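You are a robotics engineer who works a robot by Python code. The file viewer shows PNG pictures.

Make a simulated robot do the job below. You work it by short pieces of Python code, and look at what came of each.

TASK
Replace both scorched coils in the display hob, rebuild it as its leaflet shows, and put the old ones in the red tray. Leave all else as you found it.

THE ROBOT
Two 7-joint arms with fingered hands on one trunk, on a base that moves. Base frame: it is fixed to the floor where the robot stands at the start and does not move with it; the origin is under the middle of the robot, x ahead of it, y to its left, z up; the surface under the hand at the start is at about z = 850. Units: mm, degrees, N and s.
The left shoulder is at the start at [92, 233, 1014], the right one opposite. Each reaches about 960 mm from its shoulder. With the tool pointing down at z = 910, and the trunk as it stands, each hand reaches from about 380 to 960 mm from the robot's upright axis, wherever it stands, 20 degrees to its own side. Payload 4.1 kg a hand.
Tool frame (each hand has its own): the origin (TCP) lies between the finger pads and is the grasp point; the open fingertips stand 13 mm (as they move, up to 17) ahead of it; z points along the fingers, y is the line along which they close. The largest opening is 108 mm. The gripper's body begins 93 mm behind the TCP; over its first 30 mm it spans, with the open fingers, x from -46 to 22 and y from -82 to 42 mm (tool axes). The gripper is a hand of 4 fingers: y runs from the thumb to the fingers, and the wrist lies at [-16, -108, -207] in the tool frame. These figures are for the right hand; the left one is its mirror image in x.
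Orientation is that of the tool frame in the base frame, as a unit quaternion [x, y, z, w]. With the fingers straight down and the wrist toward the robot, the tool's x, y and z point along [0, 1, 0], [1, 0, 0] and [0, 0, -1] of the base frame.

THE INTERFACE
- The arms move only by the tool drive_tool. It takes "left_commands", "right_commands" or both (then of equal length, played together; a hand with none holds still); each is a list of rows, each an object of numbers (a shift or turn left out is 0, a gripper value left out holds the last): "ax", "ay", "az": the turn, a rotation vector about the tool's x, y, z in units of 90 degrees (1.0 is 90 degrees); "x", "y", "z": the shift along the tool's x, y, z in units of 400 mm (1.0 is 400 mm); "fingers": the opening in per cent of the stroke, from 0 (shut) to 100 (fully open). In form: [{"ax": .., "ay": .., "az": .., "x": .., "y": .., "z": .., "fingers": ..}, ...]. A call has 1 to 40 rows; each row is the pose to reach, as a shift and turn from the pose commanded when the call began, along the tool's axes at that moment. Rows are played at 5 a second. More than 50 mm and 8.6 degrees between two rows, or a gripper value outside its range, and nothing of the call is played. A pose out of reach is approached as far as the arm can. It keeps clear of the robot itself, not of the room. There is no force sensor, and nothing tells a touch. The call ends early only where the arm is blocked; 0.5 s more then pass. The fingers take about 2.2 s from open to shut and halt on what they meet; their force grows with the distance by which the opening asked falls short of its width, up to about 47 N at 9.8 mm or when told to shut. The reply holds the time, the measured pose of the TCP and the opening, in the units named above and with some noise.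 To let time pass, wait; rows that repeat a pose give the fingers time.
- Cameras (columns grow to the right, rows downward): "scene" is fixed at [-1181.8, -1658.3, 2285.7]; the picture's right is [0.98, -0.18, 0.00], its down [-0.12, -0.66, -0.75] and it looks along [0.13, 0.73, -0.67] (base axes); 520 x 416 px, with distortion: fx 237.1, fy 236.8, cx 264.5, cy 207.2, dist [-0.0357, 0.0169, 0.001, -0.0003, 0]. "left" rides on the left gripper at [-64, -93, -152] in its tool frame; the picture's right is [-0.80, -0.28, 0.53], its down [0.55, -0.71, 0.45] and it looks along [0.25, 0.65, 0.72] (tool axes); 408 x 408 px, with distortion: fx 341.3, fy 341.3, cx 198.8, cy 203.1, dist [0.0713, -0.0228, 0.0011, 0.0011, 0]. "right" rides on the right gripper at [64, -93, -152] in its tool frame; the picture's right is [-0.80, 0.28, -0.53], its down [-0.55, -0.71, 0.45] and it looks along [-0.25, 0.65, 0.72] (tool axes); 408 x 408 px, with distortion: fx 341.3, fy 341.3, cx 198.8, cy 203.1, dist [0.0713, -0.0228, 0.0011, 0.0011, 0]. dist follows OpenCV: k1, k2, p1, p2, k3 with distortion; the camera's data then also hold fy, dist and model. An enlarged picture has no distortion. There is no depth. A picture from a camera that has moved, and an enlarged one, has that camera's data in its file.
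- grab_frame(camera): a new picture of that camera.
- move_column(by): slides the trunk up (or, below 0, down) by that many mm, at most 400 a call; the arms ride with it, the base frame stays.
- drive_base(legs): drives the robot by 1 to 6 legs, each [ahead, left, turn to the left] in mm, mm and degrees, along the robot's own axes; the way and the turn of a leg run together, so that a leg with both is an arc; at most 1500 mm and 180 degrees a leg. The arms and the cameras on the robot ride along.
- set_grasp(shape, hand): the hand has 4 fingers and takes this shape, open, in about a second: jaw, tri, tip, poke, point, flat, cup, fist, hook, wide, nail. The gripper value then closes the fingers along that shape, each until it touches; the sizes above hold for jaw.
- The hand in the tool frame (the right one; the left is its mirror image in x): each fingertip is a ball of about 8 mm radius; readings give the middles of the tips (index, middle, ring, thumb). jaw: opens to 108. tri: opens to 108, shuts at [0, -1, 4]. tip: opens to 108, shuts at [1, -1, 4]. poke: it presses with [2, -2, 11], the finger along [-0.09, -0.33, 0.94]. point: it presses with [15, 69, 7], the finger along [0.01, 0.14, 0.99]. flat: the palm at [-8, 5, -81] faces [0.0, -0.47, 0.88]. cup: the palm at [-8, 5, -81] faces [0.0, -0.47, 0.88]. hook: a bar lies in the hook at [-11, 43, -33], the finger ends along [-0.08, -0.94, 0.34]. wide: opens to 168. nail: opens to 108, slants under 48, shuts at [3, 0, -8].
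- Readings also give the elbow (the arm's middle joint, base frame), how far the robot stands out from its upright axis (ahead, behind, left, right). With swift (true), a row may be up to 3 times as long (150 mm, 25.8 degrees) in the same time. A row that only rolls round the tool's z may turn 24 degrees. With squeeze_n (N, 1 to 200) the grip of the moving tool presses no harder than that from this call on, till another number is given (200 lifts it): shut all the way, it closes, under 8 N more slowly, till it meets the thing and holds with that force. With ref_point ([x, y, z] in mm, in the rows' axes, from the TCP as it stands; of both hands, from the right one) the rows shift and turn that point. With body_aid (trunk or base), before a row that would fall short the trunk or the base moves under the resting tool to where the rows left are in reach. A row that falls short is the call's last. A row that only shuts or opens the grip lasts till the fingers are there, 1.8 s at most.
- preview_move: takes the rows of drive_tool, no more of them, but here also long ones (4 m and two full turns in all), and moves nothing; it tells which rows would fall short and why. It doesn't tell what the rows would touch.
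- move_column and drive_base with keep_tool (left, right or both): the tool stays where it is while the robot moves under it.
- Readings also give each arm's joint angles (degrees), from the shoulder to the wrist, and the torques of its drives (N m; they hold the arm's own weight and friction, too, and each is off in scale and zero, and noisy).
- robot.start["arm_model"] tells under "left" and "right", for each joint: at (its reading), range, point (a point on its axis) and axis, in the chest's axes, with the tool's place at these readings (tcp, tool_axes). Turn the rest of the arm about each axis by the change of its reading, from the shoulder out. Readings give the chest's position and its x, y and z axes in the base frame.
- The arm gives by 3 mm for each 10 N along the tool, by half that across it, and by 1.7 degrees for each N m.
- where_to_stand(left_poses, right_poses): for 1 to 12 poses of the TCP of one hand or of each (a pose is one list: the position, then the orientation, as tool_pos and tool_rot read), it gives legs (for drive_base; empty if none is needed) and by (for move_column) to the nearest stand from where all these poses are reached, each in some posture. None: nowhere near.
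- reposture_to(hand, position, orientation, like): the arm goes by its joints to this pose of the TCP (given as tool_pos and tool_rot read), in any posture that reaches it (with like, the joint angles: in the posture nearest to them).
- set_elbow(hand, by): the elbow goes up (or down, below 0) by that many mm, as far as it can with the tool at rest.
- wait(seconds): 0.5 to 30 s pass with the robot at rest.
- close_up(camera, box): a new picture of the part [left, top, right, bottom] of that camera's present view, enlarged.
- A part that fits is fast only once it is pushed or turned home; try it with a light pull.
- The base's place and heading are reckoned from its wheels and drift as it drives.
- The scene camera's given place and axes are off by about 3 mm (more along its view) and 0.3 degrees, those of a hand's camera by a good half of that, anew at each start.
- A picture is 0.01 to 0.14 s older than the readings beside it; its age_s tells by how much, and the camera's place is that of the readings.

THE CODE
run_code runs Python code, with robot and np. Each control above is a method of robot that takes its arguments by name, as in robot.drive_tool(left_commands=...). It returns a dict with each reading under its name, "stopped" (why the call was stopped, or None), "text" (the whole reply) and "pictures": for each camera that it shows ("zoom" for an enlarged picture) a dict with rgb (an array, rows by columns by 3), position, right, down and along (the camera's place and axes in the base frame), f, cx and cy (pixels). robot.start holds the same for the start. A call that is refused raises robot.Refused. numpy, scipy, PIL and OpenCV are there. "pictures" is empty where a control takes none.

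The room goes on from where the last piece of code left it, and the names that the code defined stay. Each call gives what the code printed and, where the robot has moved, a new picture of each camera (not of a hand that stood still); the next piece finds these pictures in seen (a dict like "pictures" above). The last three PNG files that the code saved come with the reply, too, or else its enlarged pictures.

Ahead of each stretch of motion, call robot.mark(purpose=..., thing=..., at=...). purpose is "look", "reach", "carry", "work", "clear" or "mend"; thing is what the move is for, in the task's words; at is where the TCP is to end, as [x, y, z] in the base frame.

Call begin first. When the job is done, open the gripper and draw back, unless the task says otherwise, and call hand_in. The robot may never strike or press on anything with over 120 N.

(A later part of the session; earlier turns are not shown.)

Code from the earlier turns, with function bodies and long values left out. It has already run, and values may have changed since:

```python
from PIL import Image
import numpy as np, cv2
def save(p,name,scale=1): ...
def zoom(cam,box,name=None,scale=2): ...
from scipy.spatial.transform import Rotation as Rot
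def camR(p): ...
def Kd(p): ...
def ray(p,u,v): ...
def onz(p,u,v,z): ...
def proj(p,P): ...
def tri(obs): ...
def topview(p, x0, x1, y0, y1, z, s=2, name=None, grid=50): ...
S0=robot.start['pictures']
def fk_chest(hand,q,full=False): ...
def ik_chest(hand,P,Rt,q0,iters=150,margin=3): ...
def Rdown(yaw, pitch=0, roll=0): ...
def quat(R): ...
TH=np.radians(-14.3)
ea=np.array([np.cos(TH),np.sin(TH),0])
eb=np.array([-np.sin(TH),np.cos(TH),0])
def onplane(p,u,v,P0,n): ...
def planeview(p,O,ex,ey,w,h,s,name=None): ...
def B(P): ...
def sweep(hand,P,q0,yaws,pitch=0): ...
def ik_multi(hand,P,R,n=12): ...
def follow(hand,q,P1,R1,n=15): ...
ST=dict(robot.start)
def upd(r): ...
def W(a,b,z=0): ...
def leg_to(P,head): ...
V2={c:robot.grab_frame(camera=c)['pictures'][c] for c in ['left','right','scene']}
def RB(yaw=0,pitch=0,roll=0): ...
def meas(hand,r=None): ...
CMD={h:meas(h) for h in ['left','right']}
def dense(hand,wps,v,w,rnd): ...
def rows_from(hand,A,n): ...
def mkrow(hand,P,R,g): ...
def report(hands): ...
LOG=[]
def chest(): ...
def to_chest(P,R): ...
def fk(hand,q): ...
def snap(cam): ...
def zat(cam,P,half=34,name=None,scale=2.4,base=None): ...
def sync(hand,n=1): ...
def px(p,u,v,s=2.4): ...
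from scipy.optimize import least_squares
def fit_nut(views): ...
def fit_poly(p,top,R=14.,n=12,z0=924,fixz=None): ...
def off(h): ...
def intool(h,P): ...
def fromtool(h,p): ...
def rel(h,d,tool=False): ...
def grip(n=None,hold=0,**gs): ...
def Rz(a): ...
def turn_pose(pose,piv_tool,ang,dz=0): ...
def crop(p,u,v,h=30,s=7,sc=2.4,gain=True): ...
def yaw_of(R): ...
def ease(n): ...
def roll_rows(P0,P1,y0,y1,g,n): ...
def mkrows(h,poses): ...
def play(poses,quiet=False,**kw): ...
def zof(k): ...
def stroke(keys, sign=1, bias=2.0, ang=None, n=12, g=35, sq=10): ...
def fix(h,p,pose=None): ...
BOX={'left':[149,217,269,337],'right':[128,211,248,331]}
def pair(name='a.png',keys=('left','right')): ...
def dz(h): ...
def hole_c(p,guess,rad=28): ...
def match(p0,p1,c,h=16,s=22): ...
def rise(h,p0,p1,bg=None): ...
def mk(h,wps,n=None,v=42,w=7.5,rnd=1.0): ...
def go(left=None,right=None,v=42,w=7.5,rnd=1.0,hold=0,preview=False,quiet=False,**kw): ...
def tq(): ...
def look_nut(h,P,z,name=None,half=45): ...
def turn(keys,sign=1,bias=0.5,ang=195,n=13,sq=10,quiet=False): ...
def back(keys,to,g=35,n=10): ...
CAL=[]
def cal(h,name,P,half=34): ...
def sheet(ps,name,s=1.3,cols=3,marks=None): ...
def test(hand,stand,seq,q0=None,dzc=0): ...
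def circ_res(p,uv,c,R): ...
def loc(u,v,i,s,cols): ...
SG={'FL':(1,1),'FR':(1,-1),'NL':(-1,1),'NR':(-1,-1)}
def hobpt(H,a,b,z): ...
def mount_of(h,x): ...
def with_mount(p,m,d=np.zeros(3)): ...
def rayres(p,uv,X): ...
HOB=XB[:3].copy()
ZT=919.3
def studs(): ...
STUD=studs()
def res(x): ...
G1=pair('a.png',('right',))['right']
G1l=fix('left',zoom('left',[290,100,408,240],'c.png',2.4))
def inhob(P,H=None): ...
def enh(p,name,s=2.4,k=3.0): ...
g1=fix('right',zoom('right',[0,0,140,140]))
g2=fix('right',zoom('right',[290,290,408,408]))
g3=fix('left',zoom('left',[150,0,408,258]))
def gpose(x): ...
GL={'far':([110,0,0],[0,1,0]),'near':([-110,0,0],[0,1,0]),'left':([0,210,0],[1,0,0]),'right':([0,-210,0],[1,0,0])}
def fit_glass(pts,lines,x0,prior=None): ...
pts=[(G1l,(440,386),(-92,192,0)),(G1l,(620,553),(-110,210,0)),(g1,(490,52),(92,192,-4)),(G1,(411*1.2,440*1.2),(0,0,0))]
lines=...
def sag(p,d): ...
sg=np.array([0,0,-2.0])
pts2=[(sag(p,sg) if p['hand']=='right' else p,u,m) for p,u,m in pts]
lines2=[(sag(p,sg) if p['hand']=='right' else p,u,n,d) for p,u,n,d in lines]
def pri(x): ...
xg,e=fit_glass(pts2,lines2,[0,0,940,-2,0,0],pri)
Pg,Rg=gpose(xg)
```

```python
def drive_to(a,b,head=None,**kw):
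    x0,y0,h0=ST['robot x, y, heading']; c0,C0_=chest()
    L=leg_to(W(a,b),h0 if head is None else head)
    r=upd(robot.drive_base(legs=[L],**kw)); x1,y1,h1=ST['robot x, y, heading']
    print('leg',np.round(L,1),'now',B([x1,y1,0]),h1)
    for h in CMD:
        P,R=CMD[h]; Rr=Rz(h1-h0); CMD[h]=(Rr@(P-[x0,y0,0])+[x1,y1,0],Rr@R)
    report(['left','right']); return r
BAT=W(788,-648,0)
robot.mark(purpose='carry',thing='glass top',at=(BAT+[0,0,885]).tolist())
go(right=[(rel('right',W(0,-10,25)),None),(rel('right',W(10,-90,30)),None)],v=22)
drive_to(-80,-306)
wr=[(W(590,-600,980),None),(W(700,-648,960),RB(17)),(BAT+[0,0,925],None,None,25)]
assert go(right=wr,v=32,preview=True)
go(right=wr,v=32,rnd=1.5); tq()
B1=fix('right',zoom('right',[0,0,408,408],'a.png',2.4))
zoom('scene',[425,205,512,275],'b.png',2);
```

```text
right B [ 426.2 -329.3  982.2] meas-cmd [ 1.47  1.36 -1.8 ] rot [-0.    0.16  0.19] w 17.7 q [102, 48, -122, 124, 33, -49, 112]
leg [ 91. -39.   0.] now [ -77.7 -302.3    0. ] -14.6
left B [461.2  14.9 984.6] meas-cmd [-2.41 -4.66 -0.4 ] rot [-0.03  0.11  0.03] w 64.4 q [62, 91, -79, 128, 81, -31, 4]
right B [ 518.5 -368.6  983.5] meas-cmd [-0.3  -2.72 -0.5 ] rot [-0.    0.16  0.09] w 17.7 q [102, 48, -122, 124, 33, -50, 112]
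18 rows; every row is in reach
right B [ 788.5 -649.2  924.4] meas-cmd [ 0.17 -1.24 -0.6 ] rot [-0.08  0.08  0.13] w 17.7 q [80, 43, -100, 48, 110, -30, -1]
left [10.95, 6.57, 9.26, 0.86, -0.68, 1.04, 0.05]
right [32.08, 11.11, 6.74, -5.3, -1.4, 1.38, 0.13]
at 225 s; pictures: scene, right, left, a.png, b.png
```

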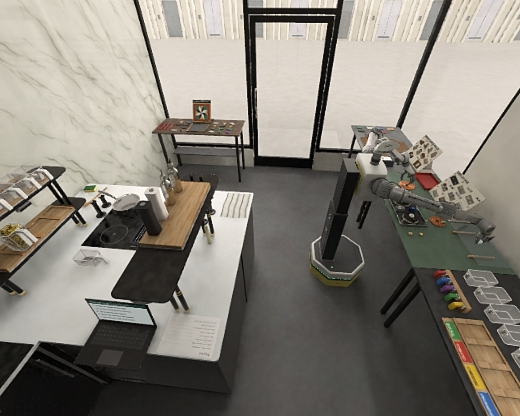

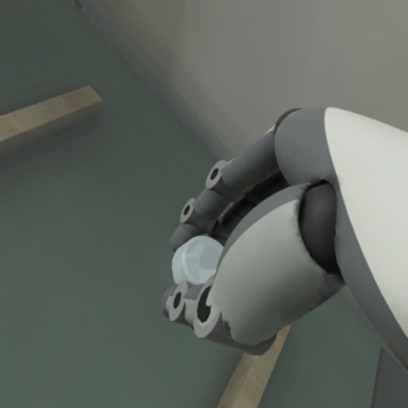

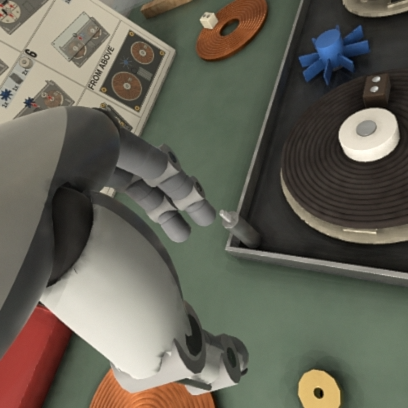

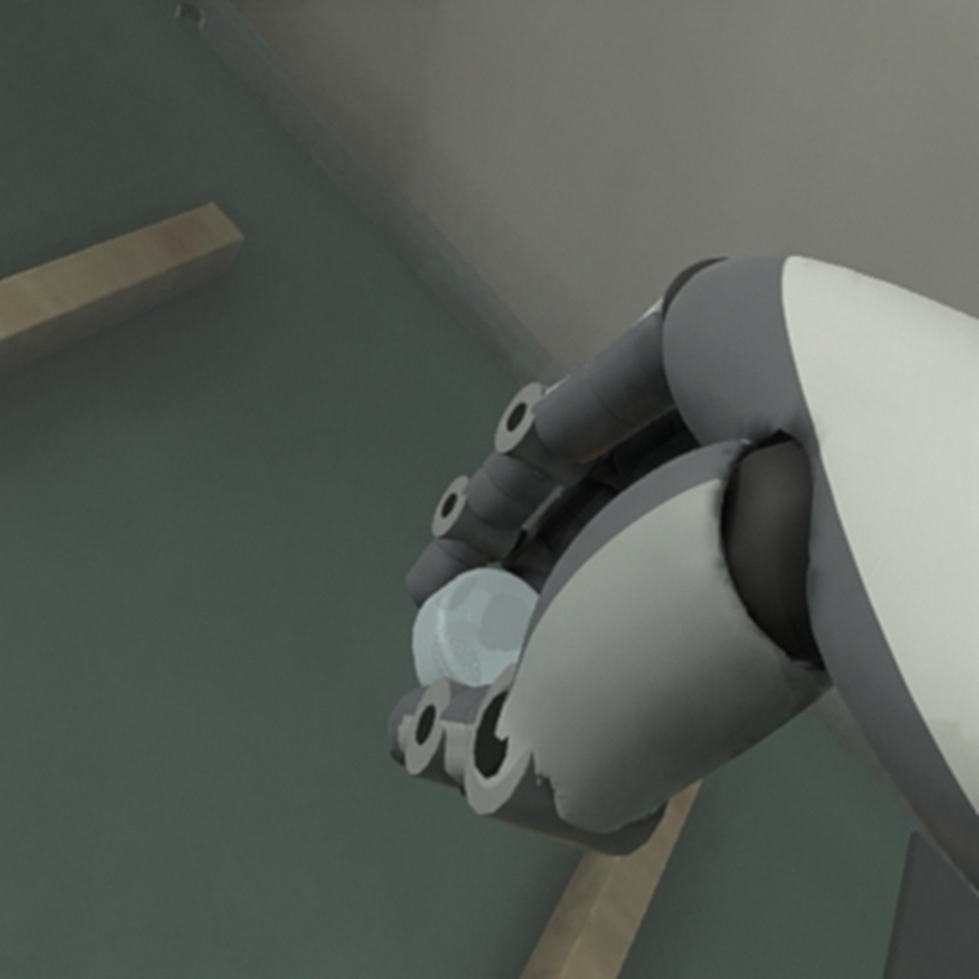

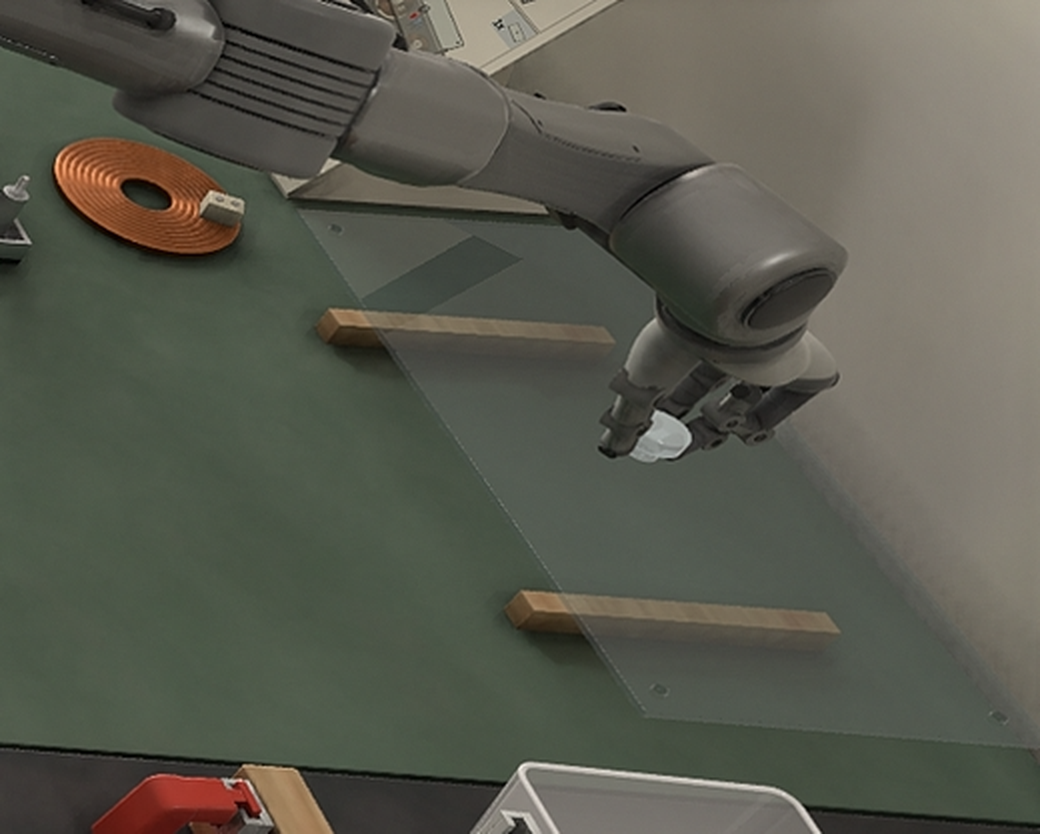

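```python
b2=fix('right',zoom('right',[55,65,125,135])); enh(b2,'a.png',k=3)
def vert(p,top,bot,zb=850):
    X=onz(p,*px(p,*bot)[1:],zb); o,r=ray(p,*px(p,*top)[1:]); t=((X-o)[:2]@r[:2])/(r[:2]@r[:2]); Y=o+r*t; return B(X),B(Y)
print(vert(B1,(244,237),(232,268)))
print('wall foot',B(onz(*px(B1,400,200),850)),B(onz(*px(B1,545,380),850)))
ps_=zoom('scene',[425,205,512,275])
print(vert(ps_,(535*1.2,612*1.2),(518*1.2,632*1.2)))
print(B(tri([px(B1,244,237),(ps_,615/2,342/2)])[0]))
```

```text
(array([ 884.9, -512. ,  850. ]), array([ 884.5, -511.1,  866. ]))
wall foot [ 985.7 -516.8  850. ] [ 974.4 -618.9  850. ]
(array([ 700.5, -754. ,  850. ]), array([ 700. , -753.3,  869.9]))
[ 888.7 -510.5  864.7]
at 225 s; pictures: a.png
```

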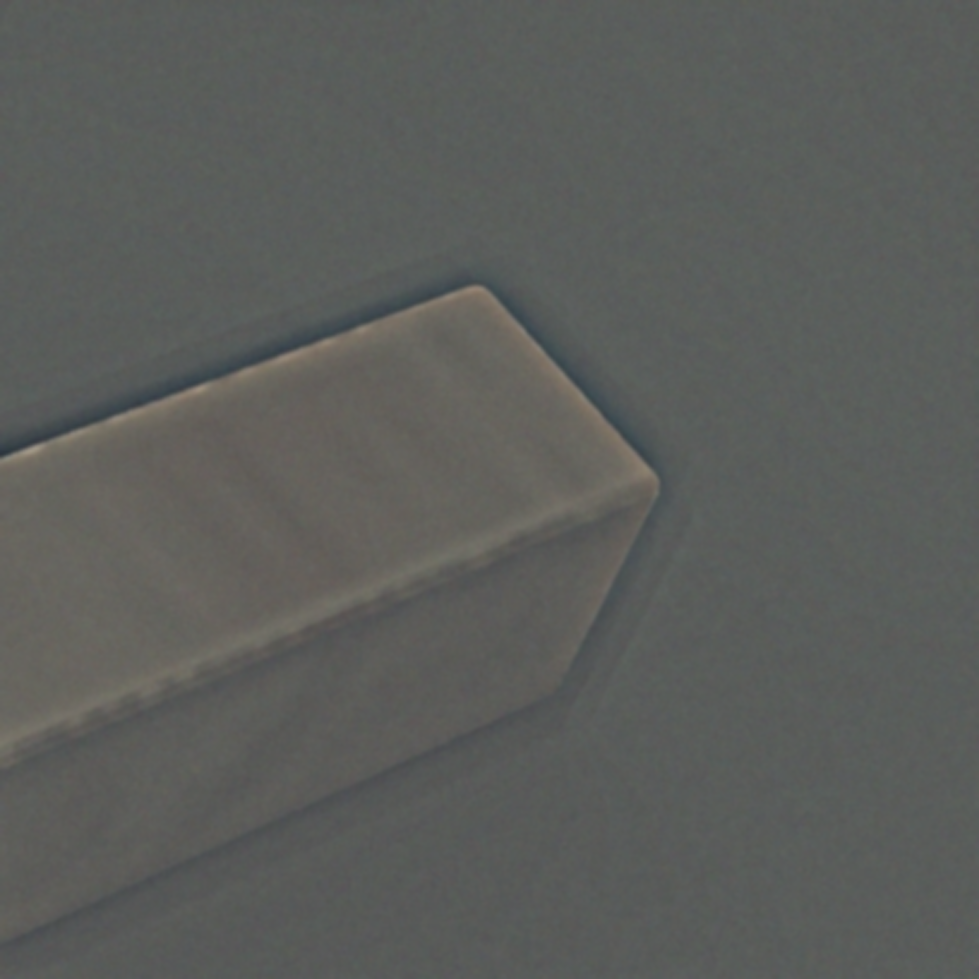

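```python
print(vert(b2,(660,483),(560,690)))
go(right=[(BAT+[0,0,892],None,None,15),(BAT+[0,0,883],None,None,3)],rnd=0.5); tq()
G2=pair('a.png',('right',))['right']
zoom('scene',[425,205,512,275],'b.png',2);
```

```text
(array([ 881.5, -513.2,  850. ]), array([ 881.5, -513.1,  869.1]))
right B [ 788.5 -649.3  886.7] meas-cmd [ 0.17 -1.34  3.7 ] rot [0.16 0.17 0.13] w 17.7 q [75, 38, -94, 40, 111, -31, -7]
left [11.38, 6.28, 8.75, 0.33, -0.41, 1.17, -0.04]
right [23.92, 8.45, 3.69, -3.16, -0.92, 0.66, 0.06]
at 227 s; pictures: scene, right, a.png, b.png
```

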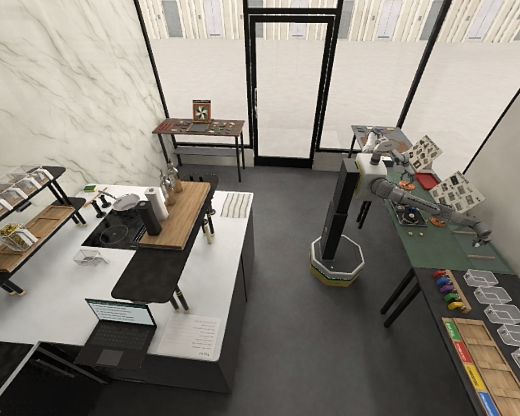

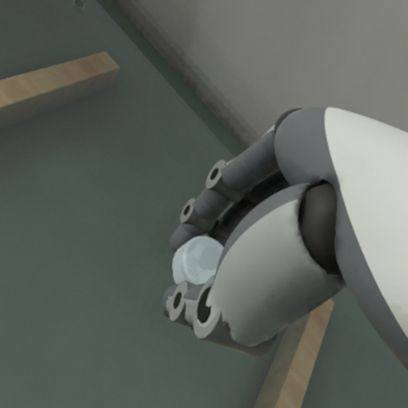

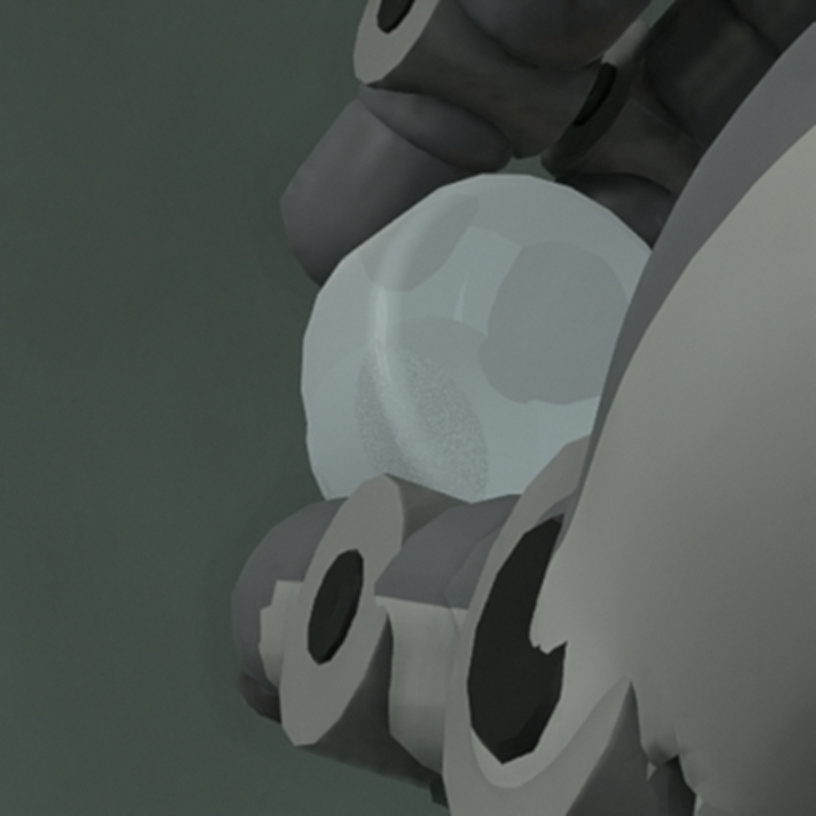

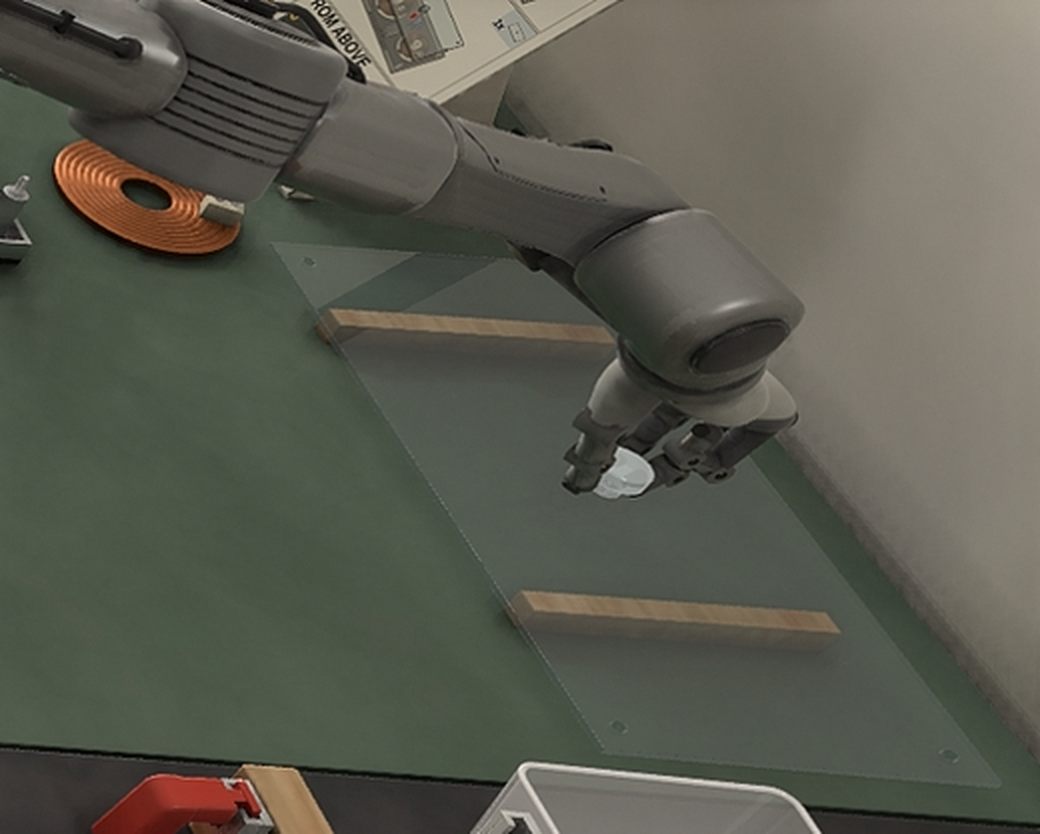

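```python
robot.mark(purpose='clear',thing='glass top',at=(BAT+[0,0,940]).tolist())
play({'right':[(BAT+[0,0,886.5],CMD['right'][1],0),(BAT+[0,0,887],CMD['right'][1],25),(BAT+[0,0,887],CMD['right'][1],46),(BAT+[0,0,887],CMD['right'][1],46)]})
GREL=CMD['right']; G3=pair('a.png',('right',))['right']; G3f=fix('right',zoom('right',[0,0,408,408]))
CAPR=hobpt(HOB,0,-120,899); CAPL=hobpt(HOB,0,105,899)
wr=[(BAT+[0,0,920],None,None,15),(W(700,-580,990),RB(25),55),(CAPR+[0,0,75],RB(50),62),(CAPR+[0,0,45],RB(55),62)]
wl=[(CAPL+[0,0,80],RB(-45),62),(CAPL+[0,0,45],RB(-45),62)]
assert go(left=wl,right=wr,preview=True)
robot.mark(purpose='reach',thing='sensor caps',at=(CAPR+[0,0,45]).tolist())
go(left=wl,right=wr)
print([np.round(np.array(l['left_tool_pos'])-W(463.6,19.6,985),1).tolist() for l in LOG[-4:-1]])
CL1=fix('left',zoom('left',[170,190,380,400],'b.png',2.4)); CR1=fix('right',zoom('right',[30,190,240,400],'c.png',2.4))
```

```text
right B [ 789.8 -648.   888.4] meas-cmd [ 1.77 -0.44  1.4 ] rot [-0.17  0.16  0.13] w 56.8 q [75, 39, -95, 40, 110, -31, -6]
17 rows; every row is in reach
left B [ 417.  -140.1  942.8] meas-cmd [-1.76 -3.56 -1.2 ] rot [0.   0.   0.19] w 66.8 q [51, 71, -76, 138, 37, -49, 49]
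right B [ 413.  -364.6  944.4] meas-cmd [-1.31 -3.14  0.4 ] rot [-0.15 -0.06  0.05] w 65.8 q [81, 58, -108, 133, 26, -39, 69]
[[-3.7, -4.5, -0.4], [-3.1, -2.3, -1.5], [-2.9, -2.3, -1.4]]
at 234 s; pictures: scene, right, left, a.png, b.png, c.png
```

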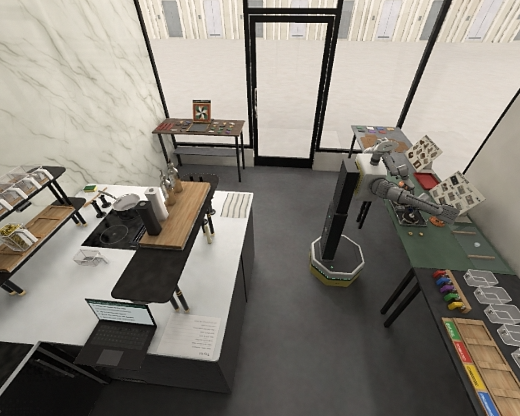

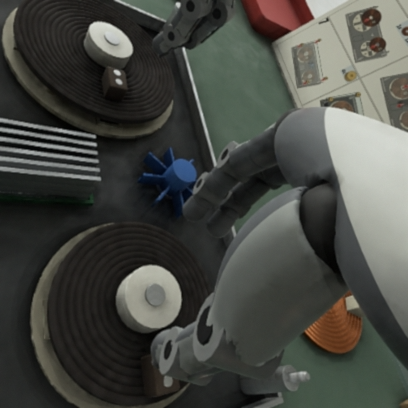

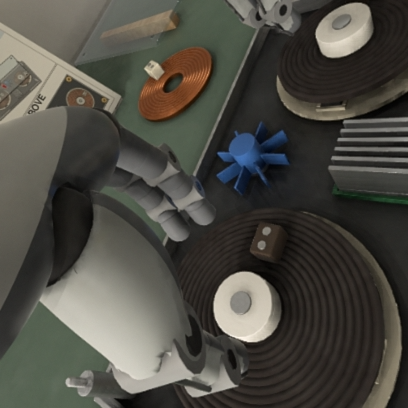

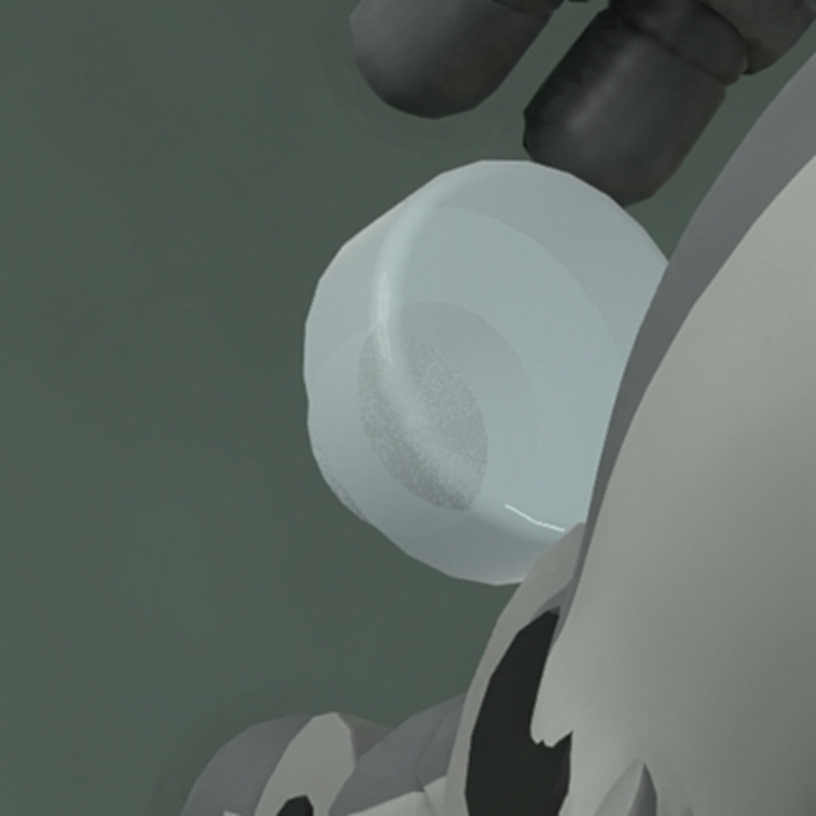

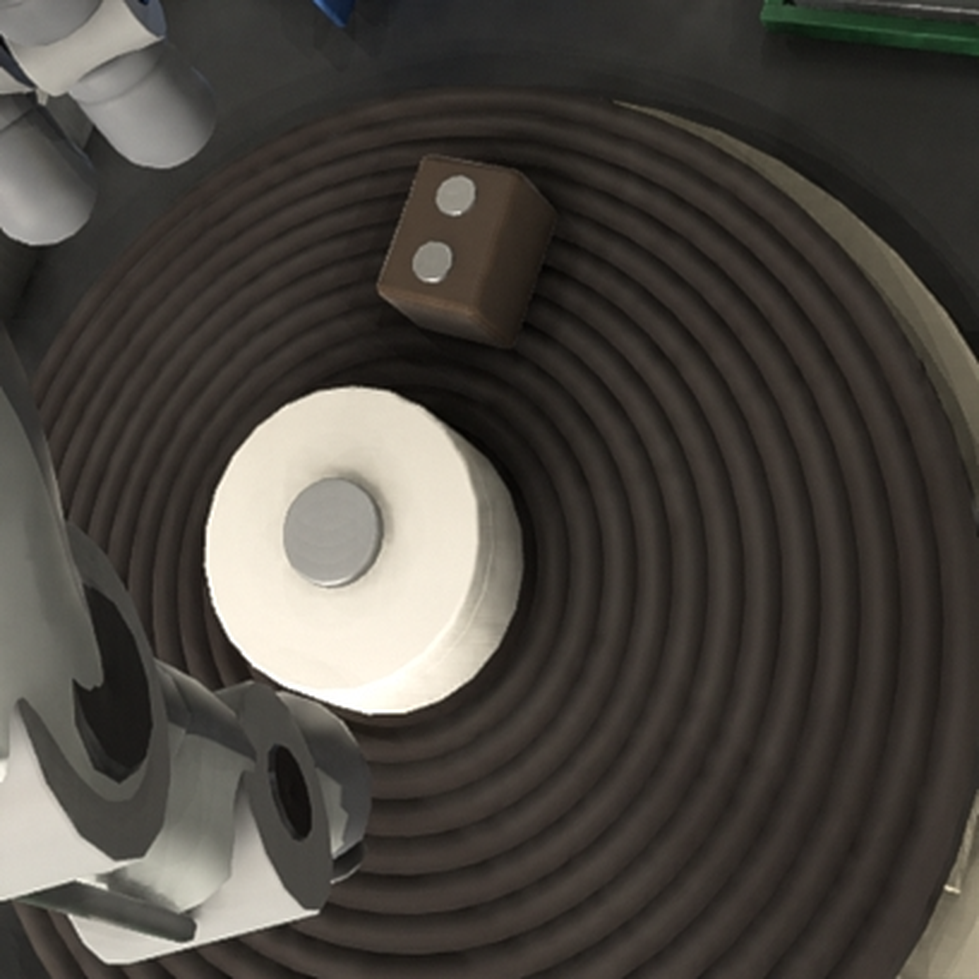

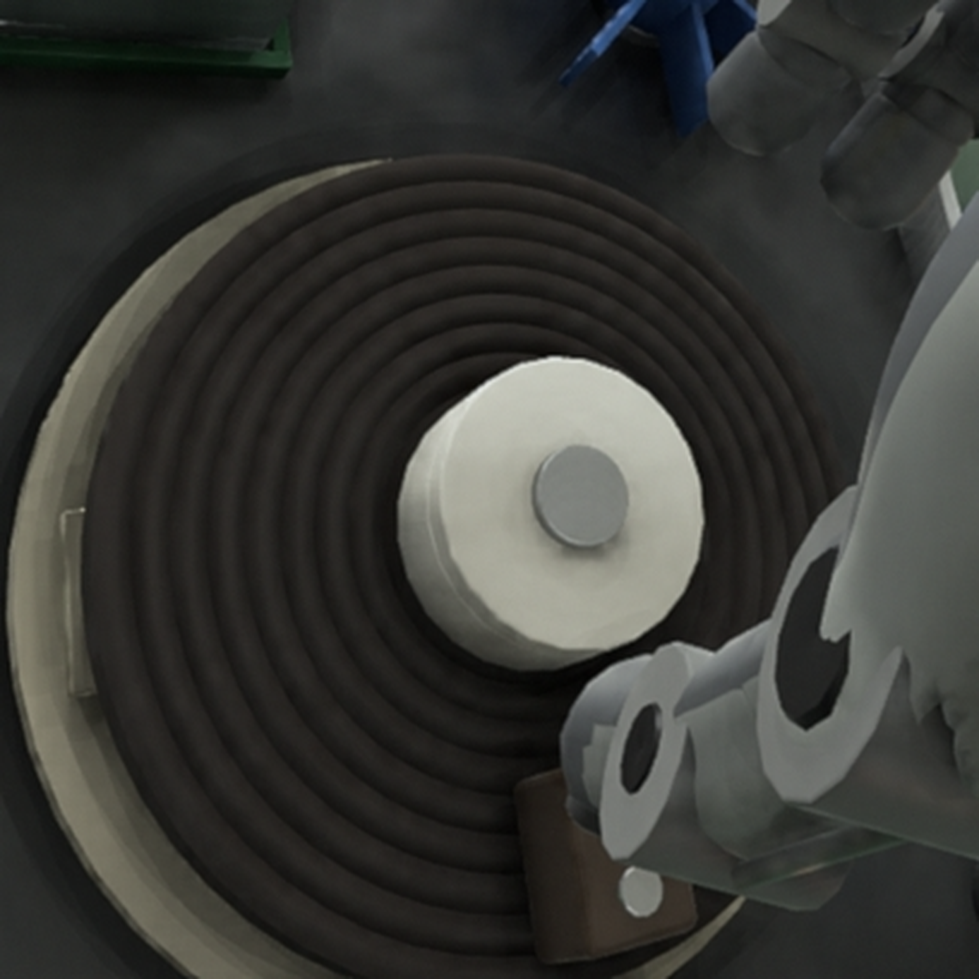

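```python
def shift(h,d): CMD[h]=(CMD[h][0]+np.array(d,float),CMD[h][1])
shift('left',[-2.5,-3.4,-0.9]); shift('right',[-0.9,-2.8,0.2])
CL1=fix('left',CL1); CR1=fix('right',CR1)
def views(lst,name,s=1.3,cols=3,half=34):
    ps=[]
    for h,nm,P in lst:
        base=fix(h,snap(h)); p=fix(h,zat(h,P,half,base=base)); p['name']=nm; ps.append(p)
    sheet(ps,name,s,cols,marks=[[l[2]] for l in lst]); return ps
CAPR=hobpt(HOB,0,-120,899.4); CAPL=hobpt(HOB,0,105,899.4)
R2=views([('left','FL',STUD['FL']),('right','FR',STUD['FR']),('left','capL',CAPL),('right','capL',CAPL),('left','capR',CAPR),('right','capR',CAPR)],'a.png')
R2b=views([('left','blkL',hobpt(HOB,0,62,890)),('right','blkL',hobpt(HOB,0,62,890)),('left','newS',W(686,-391,866))],'b.png',half=28)
```

```text
at 234 s; pictures: a.png, b.png
```

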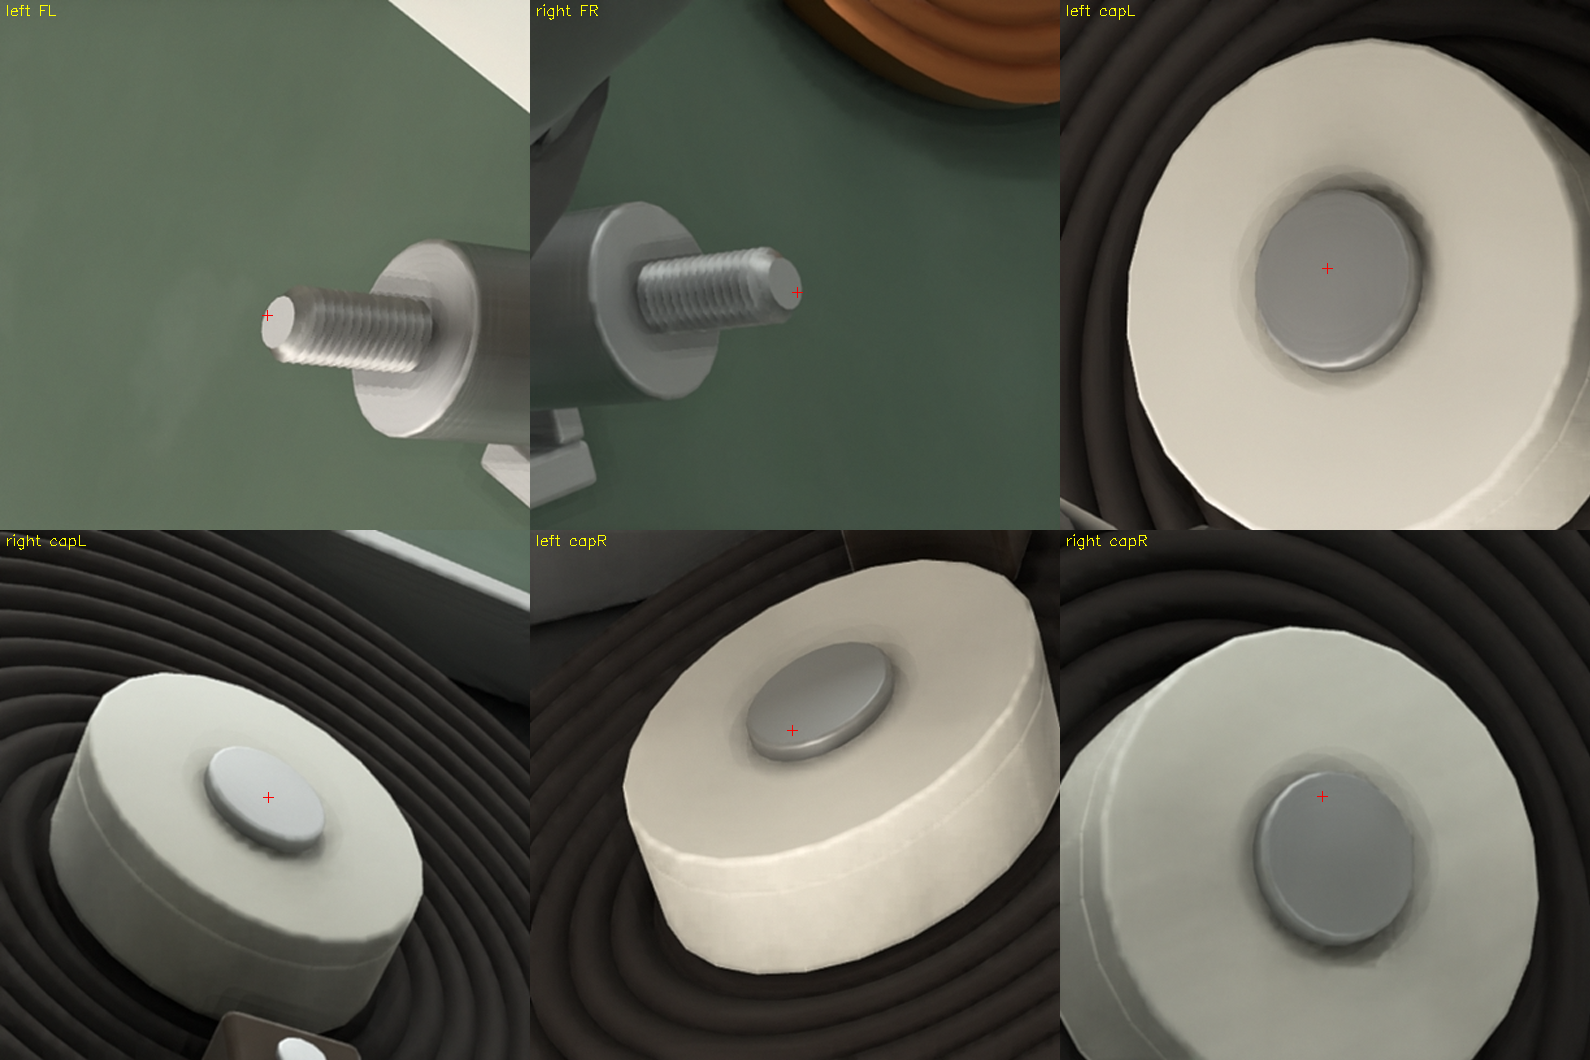

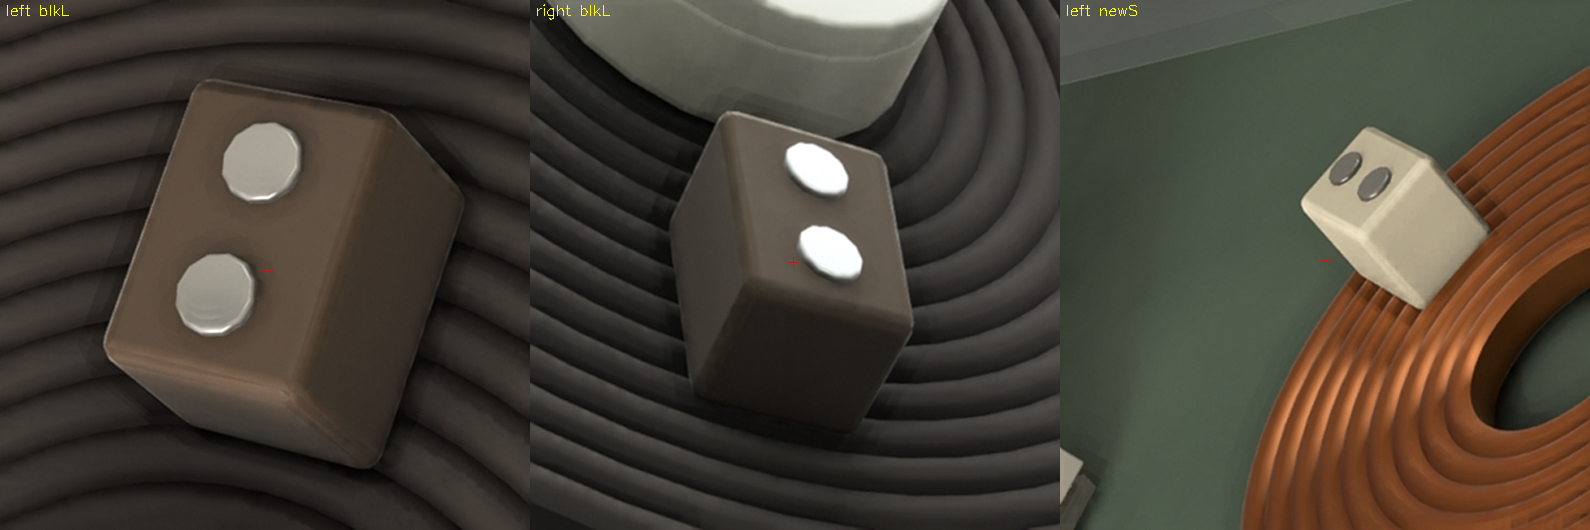

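```python
O2=[(R2[i],loc(*uv,i,1.3,3)) for i,uv in enumerate([(277,322),(785,283),(1333,277),(266,796),(819,696),(1340,853)])]
HM={k:(SG[k][0]*92,SG[k][1]*192,ZT) for k in SG}; HM['capL']=(0,105,899.4); HM['capR']=(0,-123,899.4)
def reg(obs,free=None,sd=0.7):
    free=free or []
    def res(x):
        out=[]; d={'left':x[3:6],'right':x[6:9]}; M=dict(HM)
        for i,k in enumerate(free): M[k]=x[9+3*i:12+3*i]
        for p,uv in obs: out+=[e/0.35 for e in rayres(sag(p,d[p['hand']]),uv,hobpt(x[:3],*M[p['name']]))]
        return np.r_[out,x[3:9]/sd]
    s=least_squares(res,np.r_[HOB,np.zeros(6),np.ravel([HM[k] for k in free])])
    print('hob',s.x[:3],'dl',s.x[3:6],'dr',s.x[6:9],'free',s.x[9:],'res',(s.fun[:-6]*0.35).round(2)); return s.x
x=reg(O2,['capR'])
HOB=x[:3].copy(); STUD=studs(); shift('left',x[3:6]); shift('right',x[6:9])
dd={'left':x[3:6],'right':x[6:9]}
R2=[sag(p,dd[p['hand']]) for p in R2]; R2b=[sag(p,dd[p['hand']]) for p in R2b]; CL1=sag(CL1,dd['left']); CR1=sag(CR1,dd['right'])
# cap size
def res(y):
    c=hobpt(HOB,0,105,0); out=[]
    for i,pts_,z in [(2,[(1128,300),(1190,485),(1370,38),(1210,105),(1575,270)],y[0]),(3,[(103,693),(167,672),(300,722),(422,865),(340,940),(150,850)],y[0]),(3,[(50,845),(90,925),(190,1000),(370,1005)],y[1])]:
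        out+=[circ_res(R2[i],loc(*u,i,1.3,3),np.r_[c[:2],z],y[2]) for u in pts_]
    return out
s=least_squares(res,[898,884,20]); print('cap top,bottom,R',s.x,np.round(s.fun,1))
L=lambda i,u,v:(R2b[i],*loc(u,v,i,1.3,3))
for nm,a,b in [('screw out',(262,160),(830,252)),('screw in',(215,293),(817,169)),('top near-in',(294,398),(724,111)),('top near-out',(391,109),(748,279)),('top far-out',(199,78),(913,324)),('top far-in',(102,350),(882,152)),('bot near-out',(466,198),(692,393)),('bot near-in',(377,469),(668,230))]:
    X,e=tri([L(0,*a),L(1,*b)]); print(nm,inhob(X),e)
```

```text
hob [ 415.24 -240.54   -1.24] dl [0.62 0.04 0.56] dr [-0.62 -0.04  0.37] free [   0.83 -125.65  899.29] res [-0.15  0.01  0.13  0.13  0.36  0.14  0.27 -0.18 -0.46 -0.09 -0.45  0.1 ]
cap top,bottom,R [897.55 883.56  19.96] [ 0.3  0.2  0.2  0.6 -0.9  0.4  0.3 -1.2 -0.2 -0.3 -0.1  0.4  0.2 -0.3  0.4]
screw out [  0.24  55.82 897.49] [0.16, 0.16]
screw in [  0.28  65.9  897.44] [0.16, 0.16]
top near-in [ -7.3   71.45 896.13] [0.22, 0.22]
top near-out [ -7.73  50.29 897.09] [0.27, 0.27]
top far-out [  7.67  50.42 896.75] [0.12, 0.12]
top far-in [  7.6   71.53 896.64] [0.17, 0.17]
bot near-out [ -7.61  50.62 881.85] [0.16, 0.16]
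bot near-in [ -7.36  71.34 880.98] [0.25, 0.25]
at 234 s; pictures: none, as the robot has not moved
```

```python
HM['capR']=(0.3,-125.3,899.4)
CAP={'left':hobpt(HOB,0,105,896.3),'right':hobpt(HOB,0.4,-125.5,896.3)}
CY={'left':-30,'right':43}
GC={h:(CAP[h]-RB(CY[h])@[(0.3 if h=='left' else -0.3),0.8,0],RB(CY[h])) for h in CAP}
w={h:[(GC[h][0]+[0,0,22],GC[h][1],49),(GC[h][0],None,49,10)] for h in GC}
assert go(**w,preview=True)
robot.mark(purpose='reach',thing='sensor caps',at=GC['left'][0].tolist())
go(**w,v=20,rnd=0.6)
BOX2={'left':[129,197,289,357],'right':[108,191,268,351]}
def pair(name='a.png',keys=('left','right'),box=None):
    ps={h:fix(h,zoom(h,(box or BOX)[h])) for h in keys}
    if name: Image.fromarray(np.hstack([cv2.resize(ps[h]['rgb'],None,fx=2,fy=2,interpolation=cv2.INTER_CUBIC) for h in ps])).save(name)
    return ps
C1=pair('a.png',box=BOX2)
grip(n=18,left=0,right=0); tq()
C2=pair('b.png',box=BOX2)
robot.mark(purpose='work',thing='sensor caps',at=rel('left',[0,0,4]).tolist())
go(left=[(rel('left',[0,0,4]),None)],right=[(rel('right',[0,0,4]),None)],v=2,rnd=0); tq()
C3=pair('c.png',box=BOX2)
```

```text
7 rows; every row is in reach
left B [ 417.4 -134.9  896.3] meas-cmd [ 0.89  0.34 -0.  ] rot [-0.36 -0.03  0.13] w 52.4 q [42, 65, -74, 136, 22, -58, 64]
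right B [ 412.  -366.1  895.4] meas-cmd [-0.08  0.28 -0.9 ] rot [ 0.1  -0.06  0.26] w 53.2 q [72, 54, -106, 131, 16, -49, 80]
left B [ 416.9 -135.3  896.3] meas-cmd [ 0.29  0.04 -0.  ] rot [-0.21 -0.09  0.09] w 34.1 q [42, 65, -74, 136, 22, -58, 64]
right B [ 410.7 -366.7  895.7] meas-cmd [-1.48 -0.02 -0.6 ] rot [0.02 0.26 0.21] w 37.4 q [72, 54, -106, 131, 17, -49, 80]
  tips [[-10.6, 23.9, 4.3], [9.0, 24.2, 4.6], [27.2, -7.6, -62.5], [1.7, -25.4, 3.1]]
  tips [[8.8, 27.1, 4.0], [-10.7, 27.3, 3.5], [-27.4, -8.2, -59.9], [-2.7, -25.6, 2.5]]
left [12.03, 6.66, 8.23, 5.5, -0.72, 0.8, 0.0]
right [16.31, 6.53, 6.23, 1.89, -1.13, 0.09, -0.01]
left B [ 418.  -138.   899.8] meas-cmd [ 0.69 -2.86 -0.5 ] rot [-0.32 -0.13  0.09] w 31.8 q [42, 65, -74, 136, 22, -59, 64]
right B [ 411.4 -368.1  896.7] meas-cmd [-1.18 -1.52 -3.6 ] rot [0.02 0.26 0.11] w 32.6 q [72, 54, -106, 131, 17, -49, 80]
left [11.51, 6.46, 6.48, 6.06, -0.83, 0.72, 0.08]
right [20.31, 5.97, 11.22, 2.85, -2.5, 0.63, 0.2]
at 238 s; pictures: scene, right, left, a.png, b.png, c.png
```

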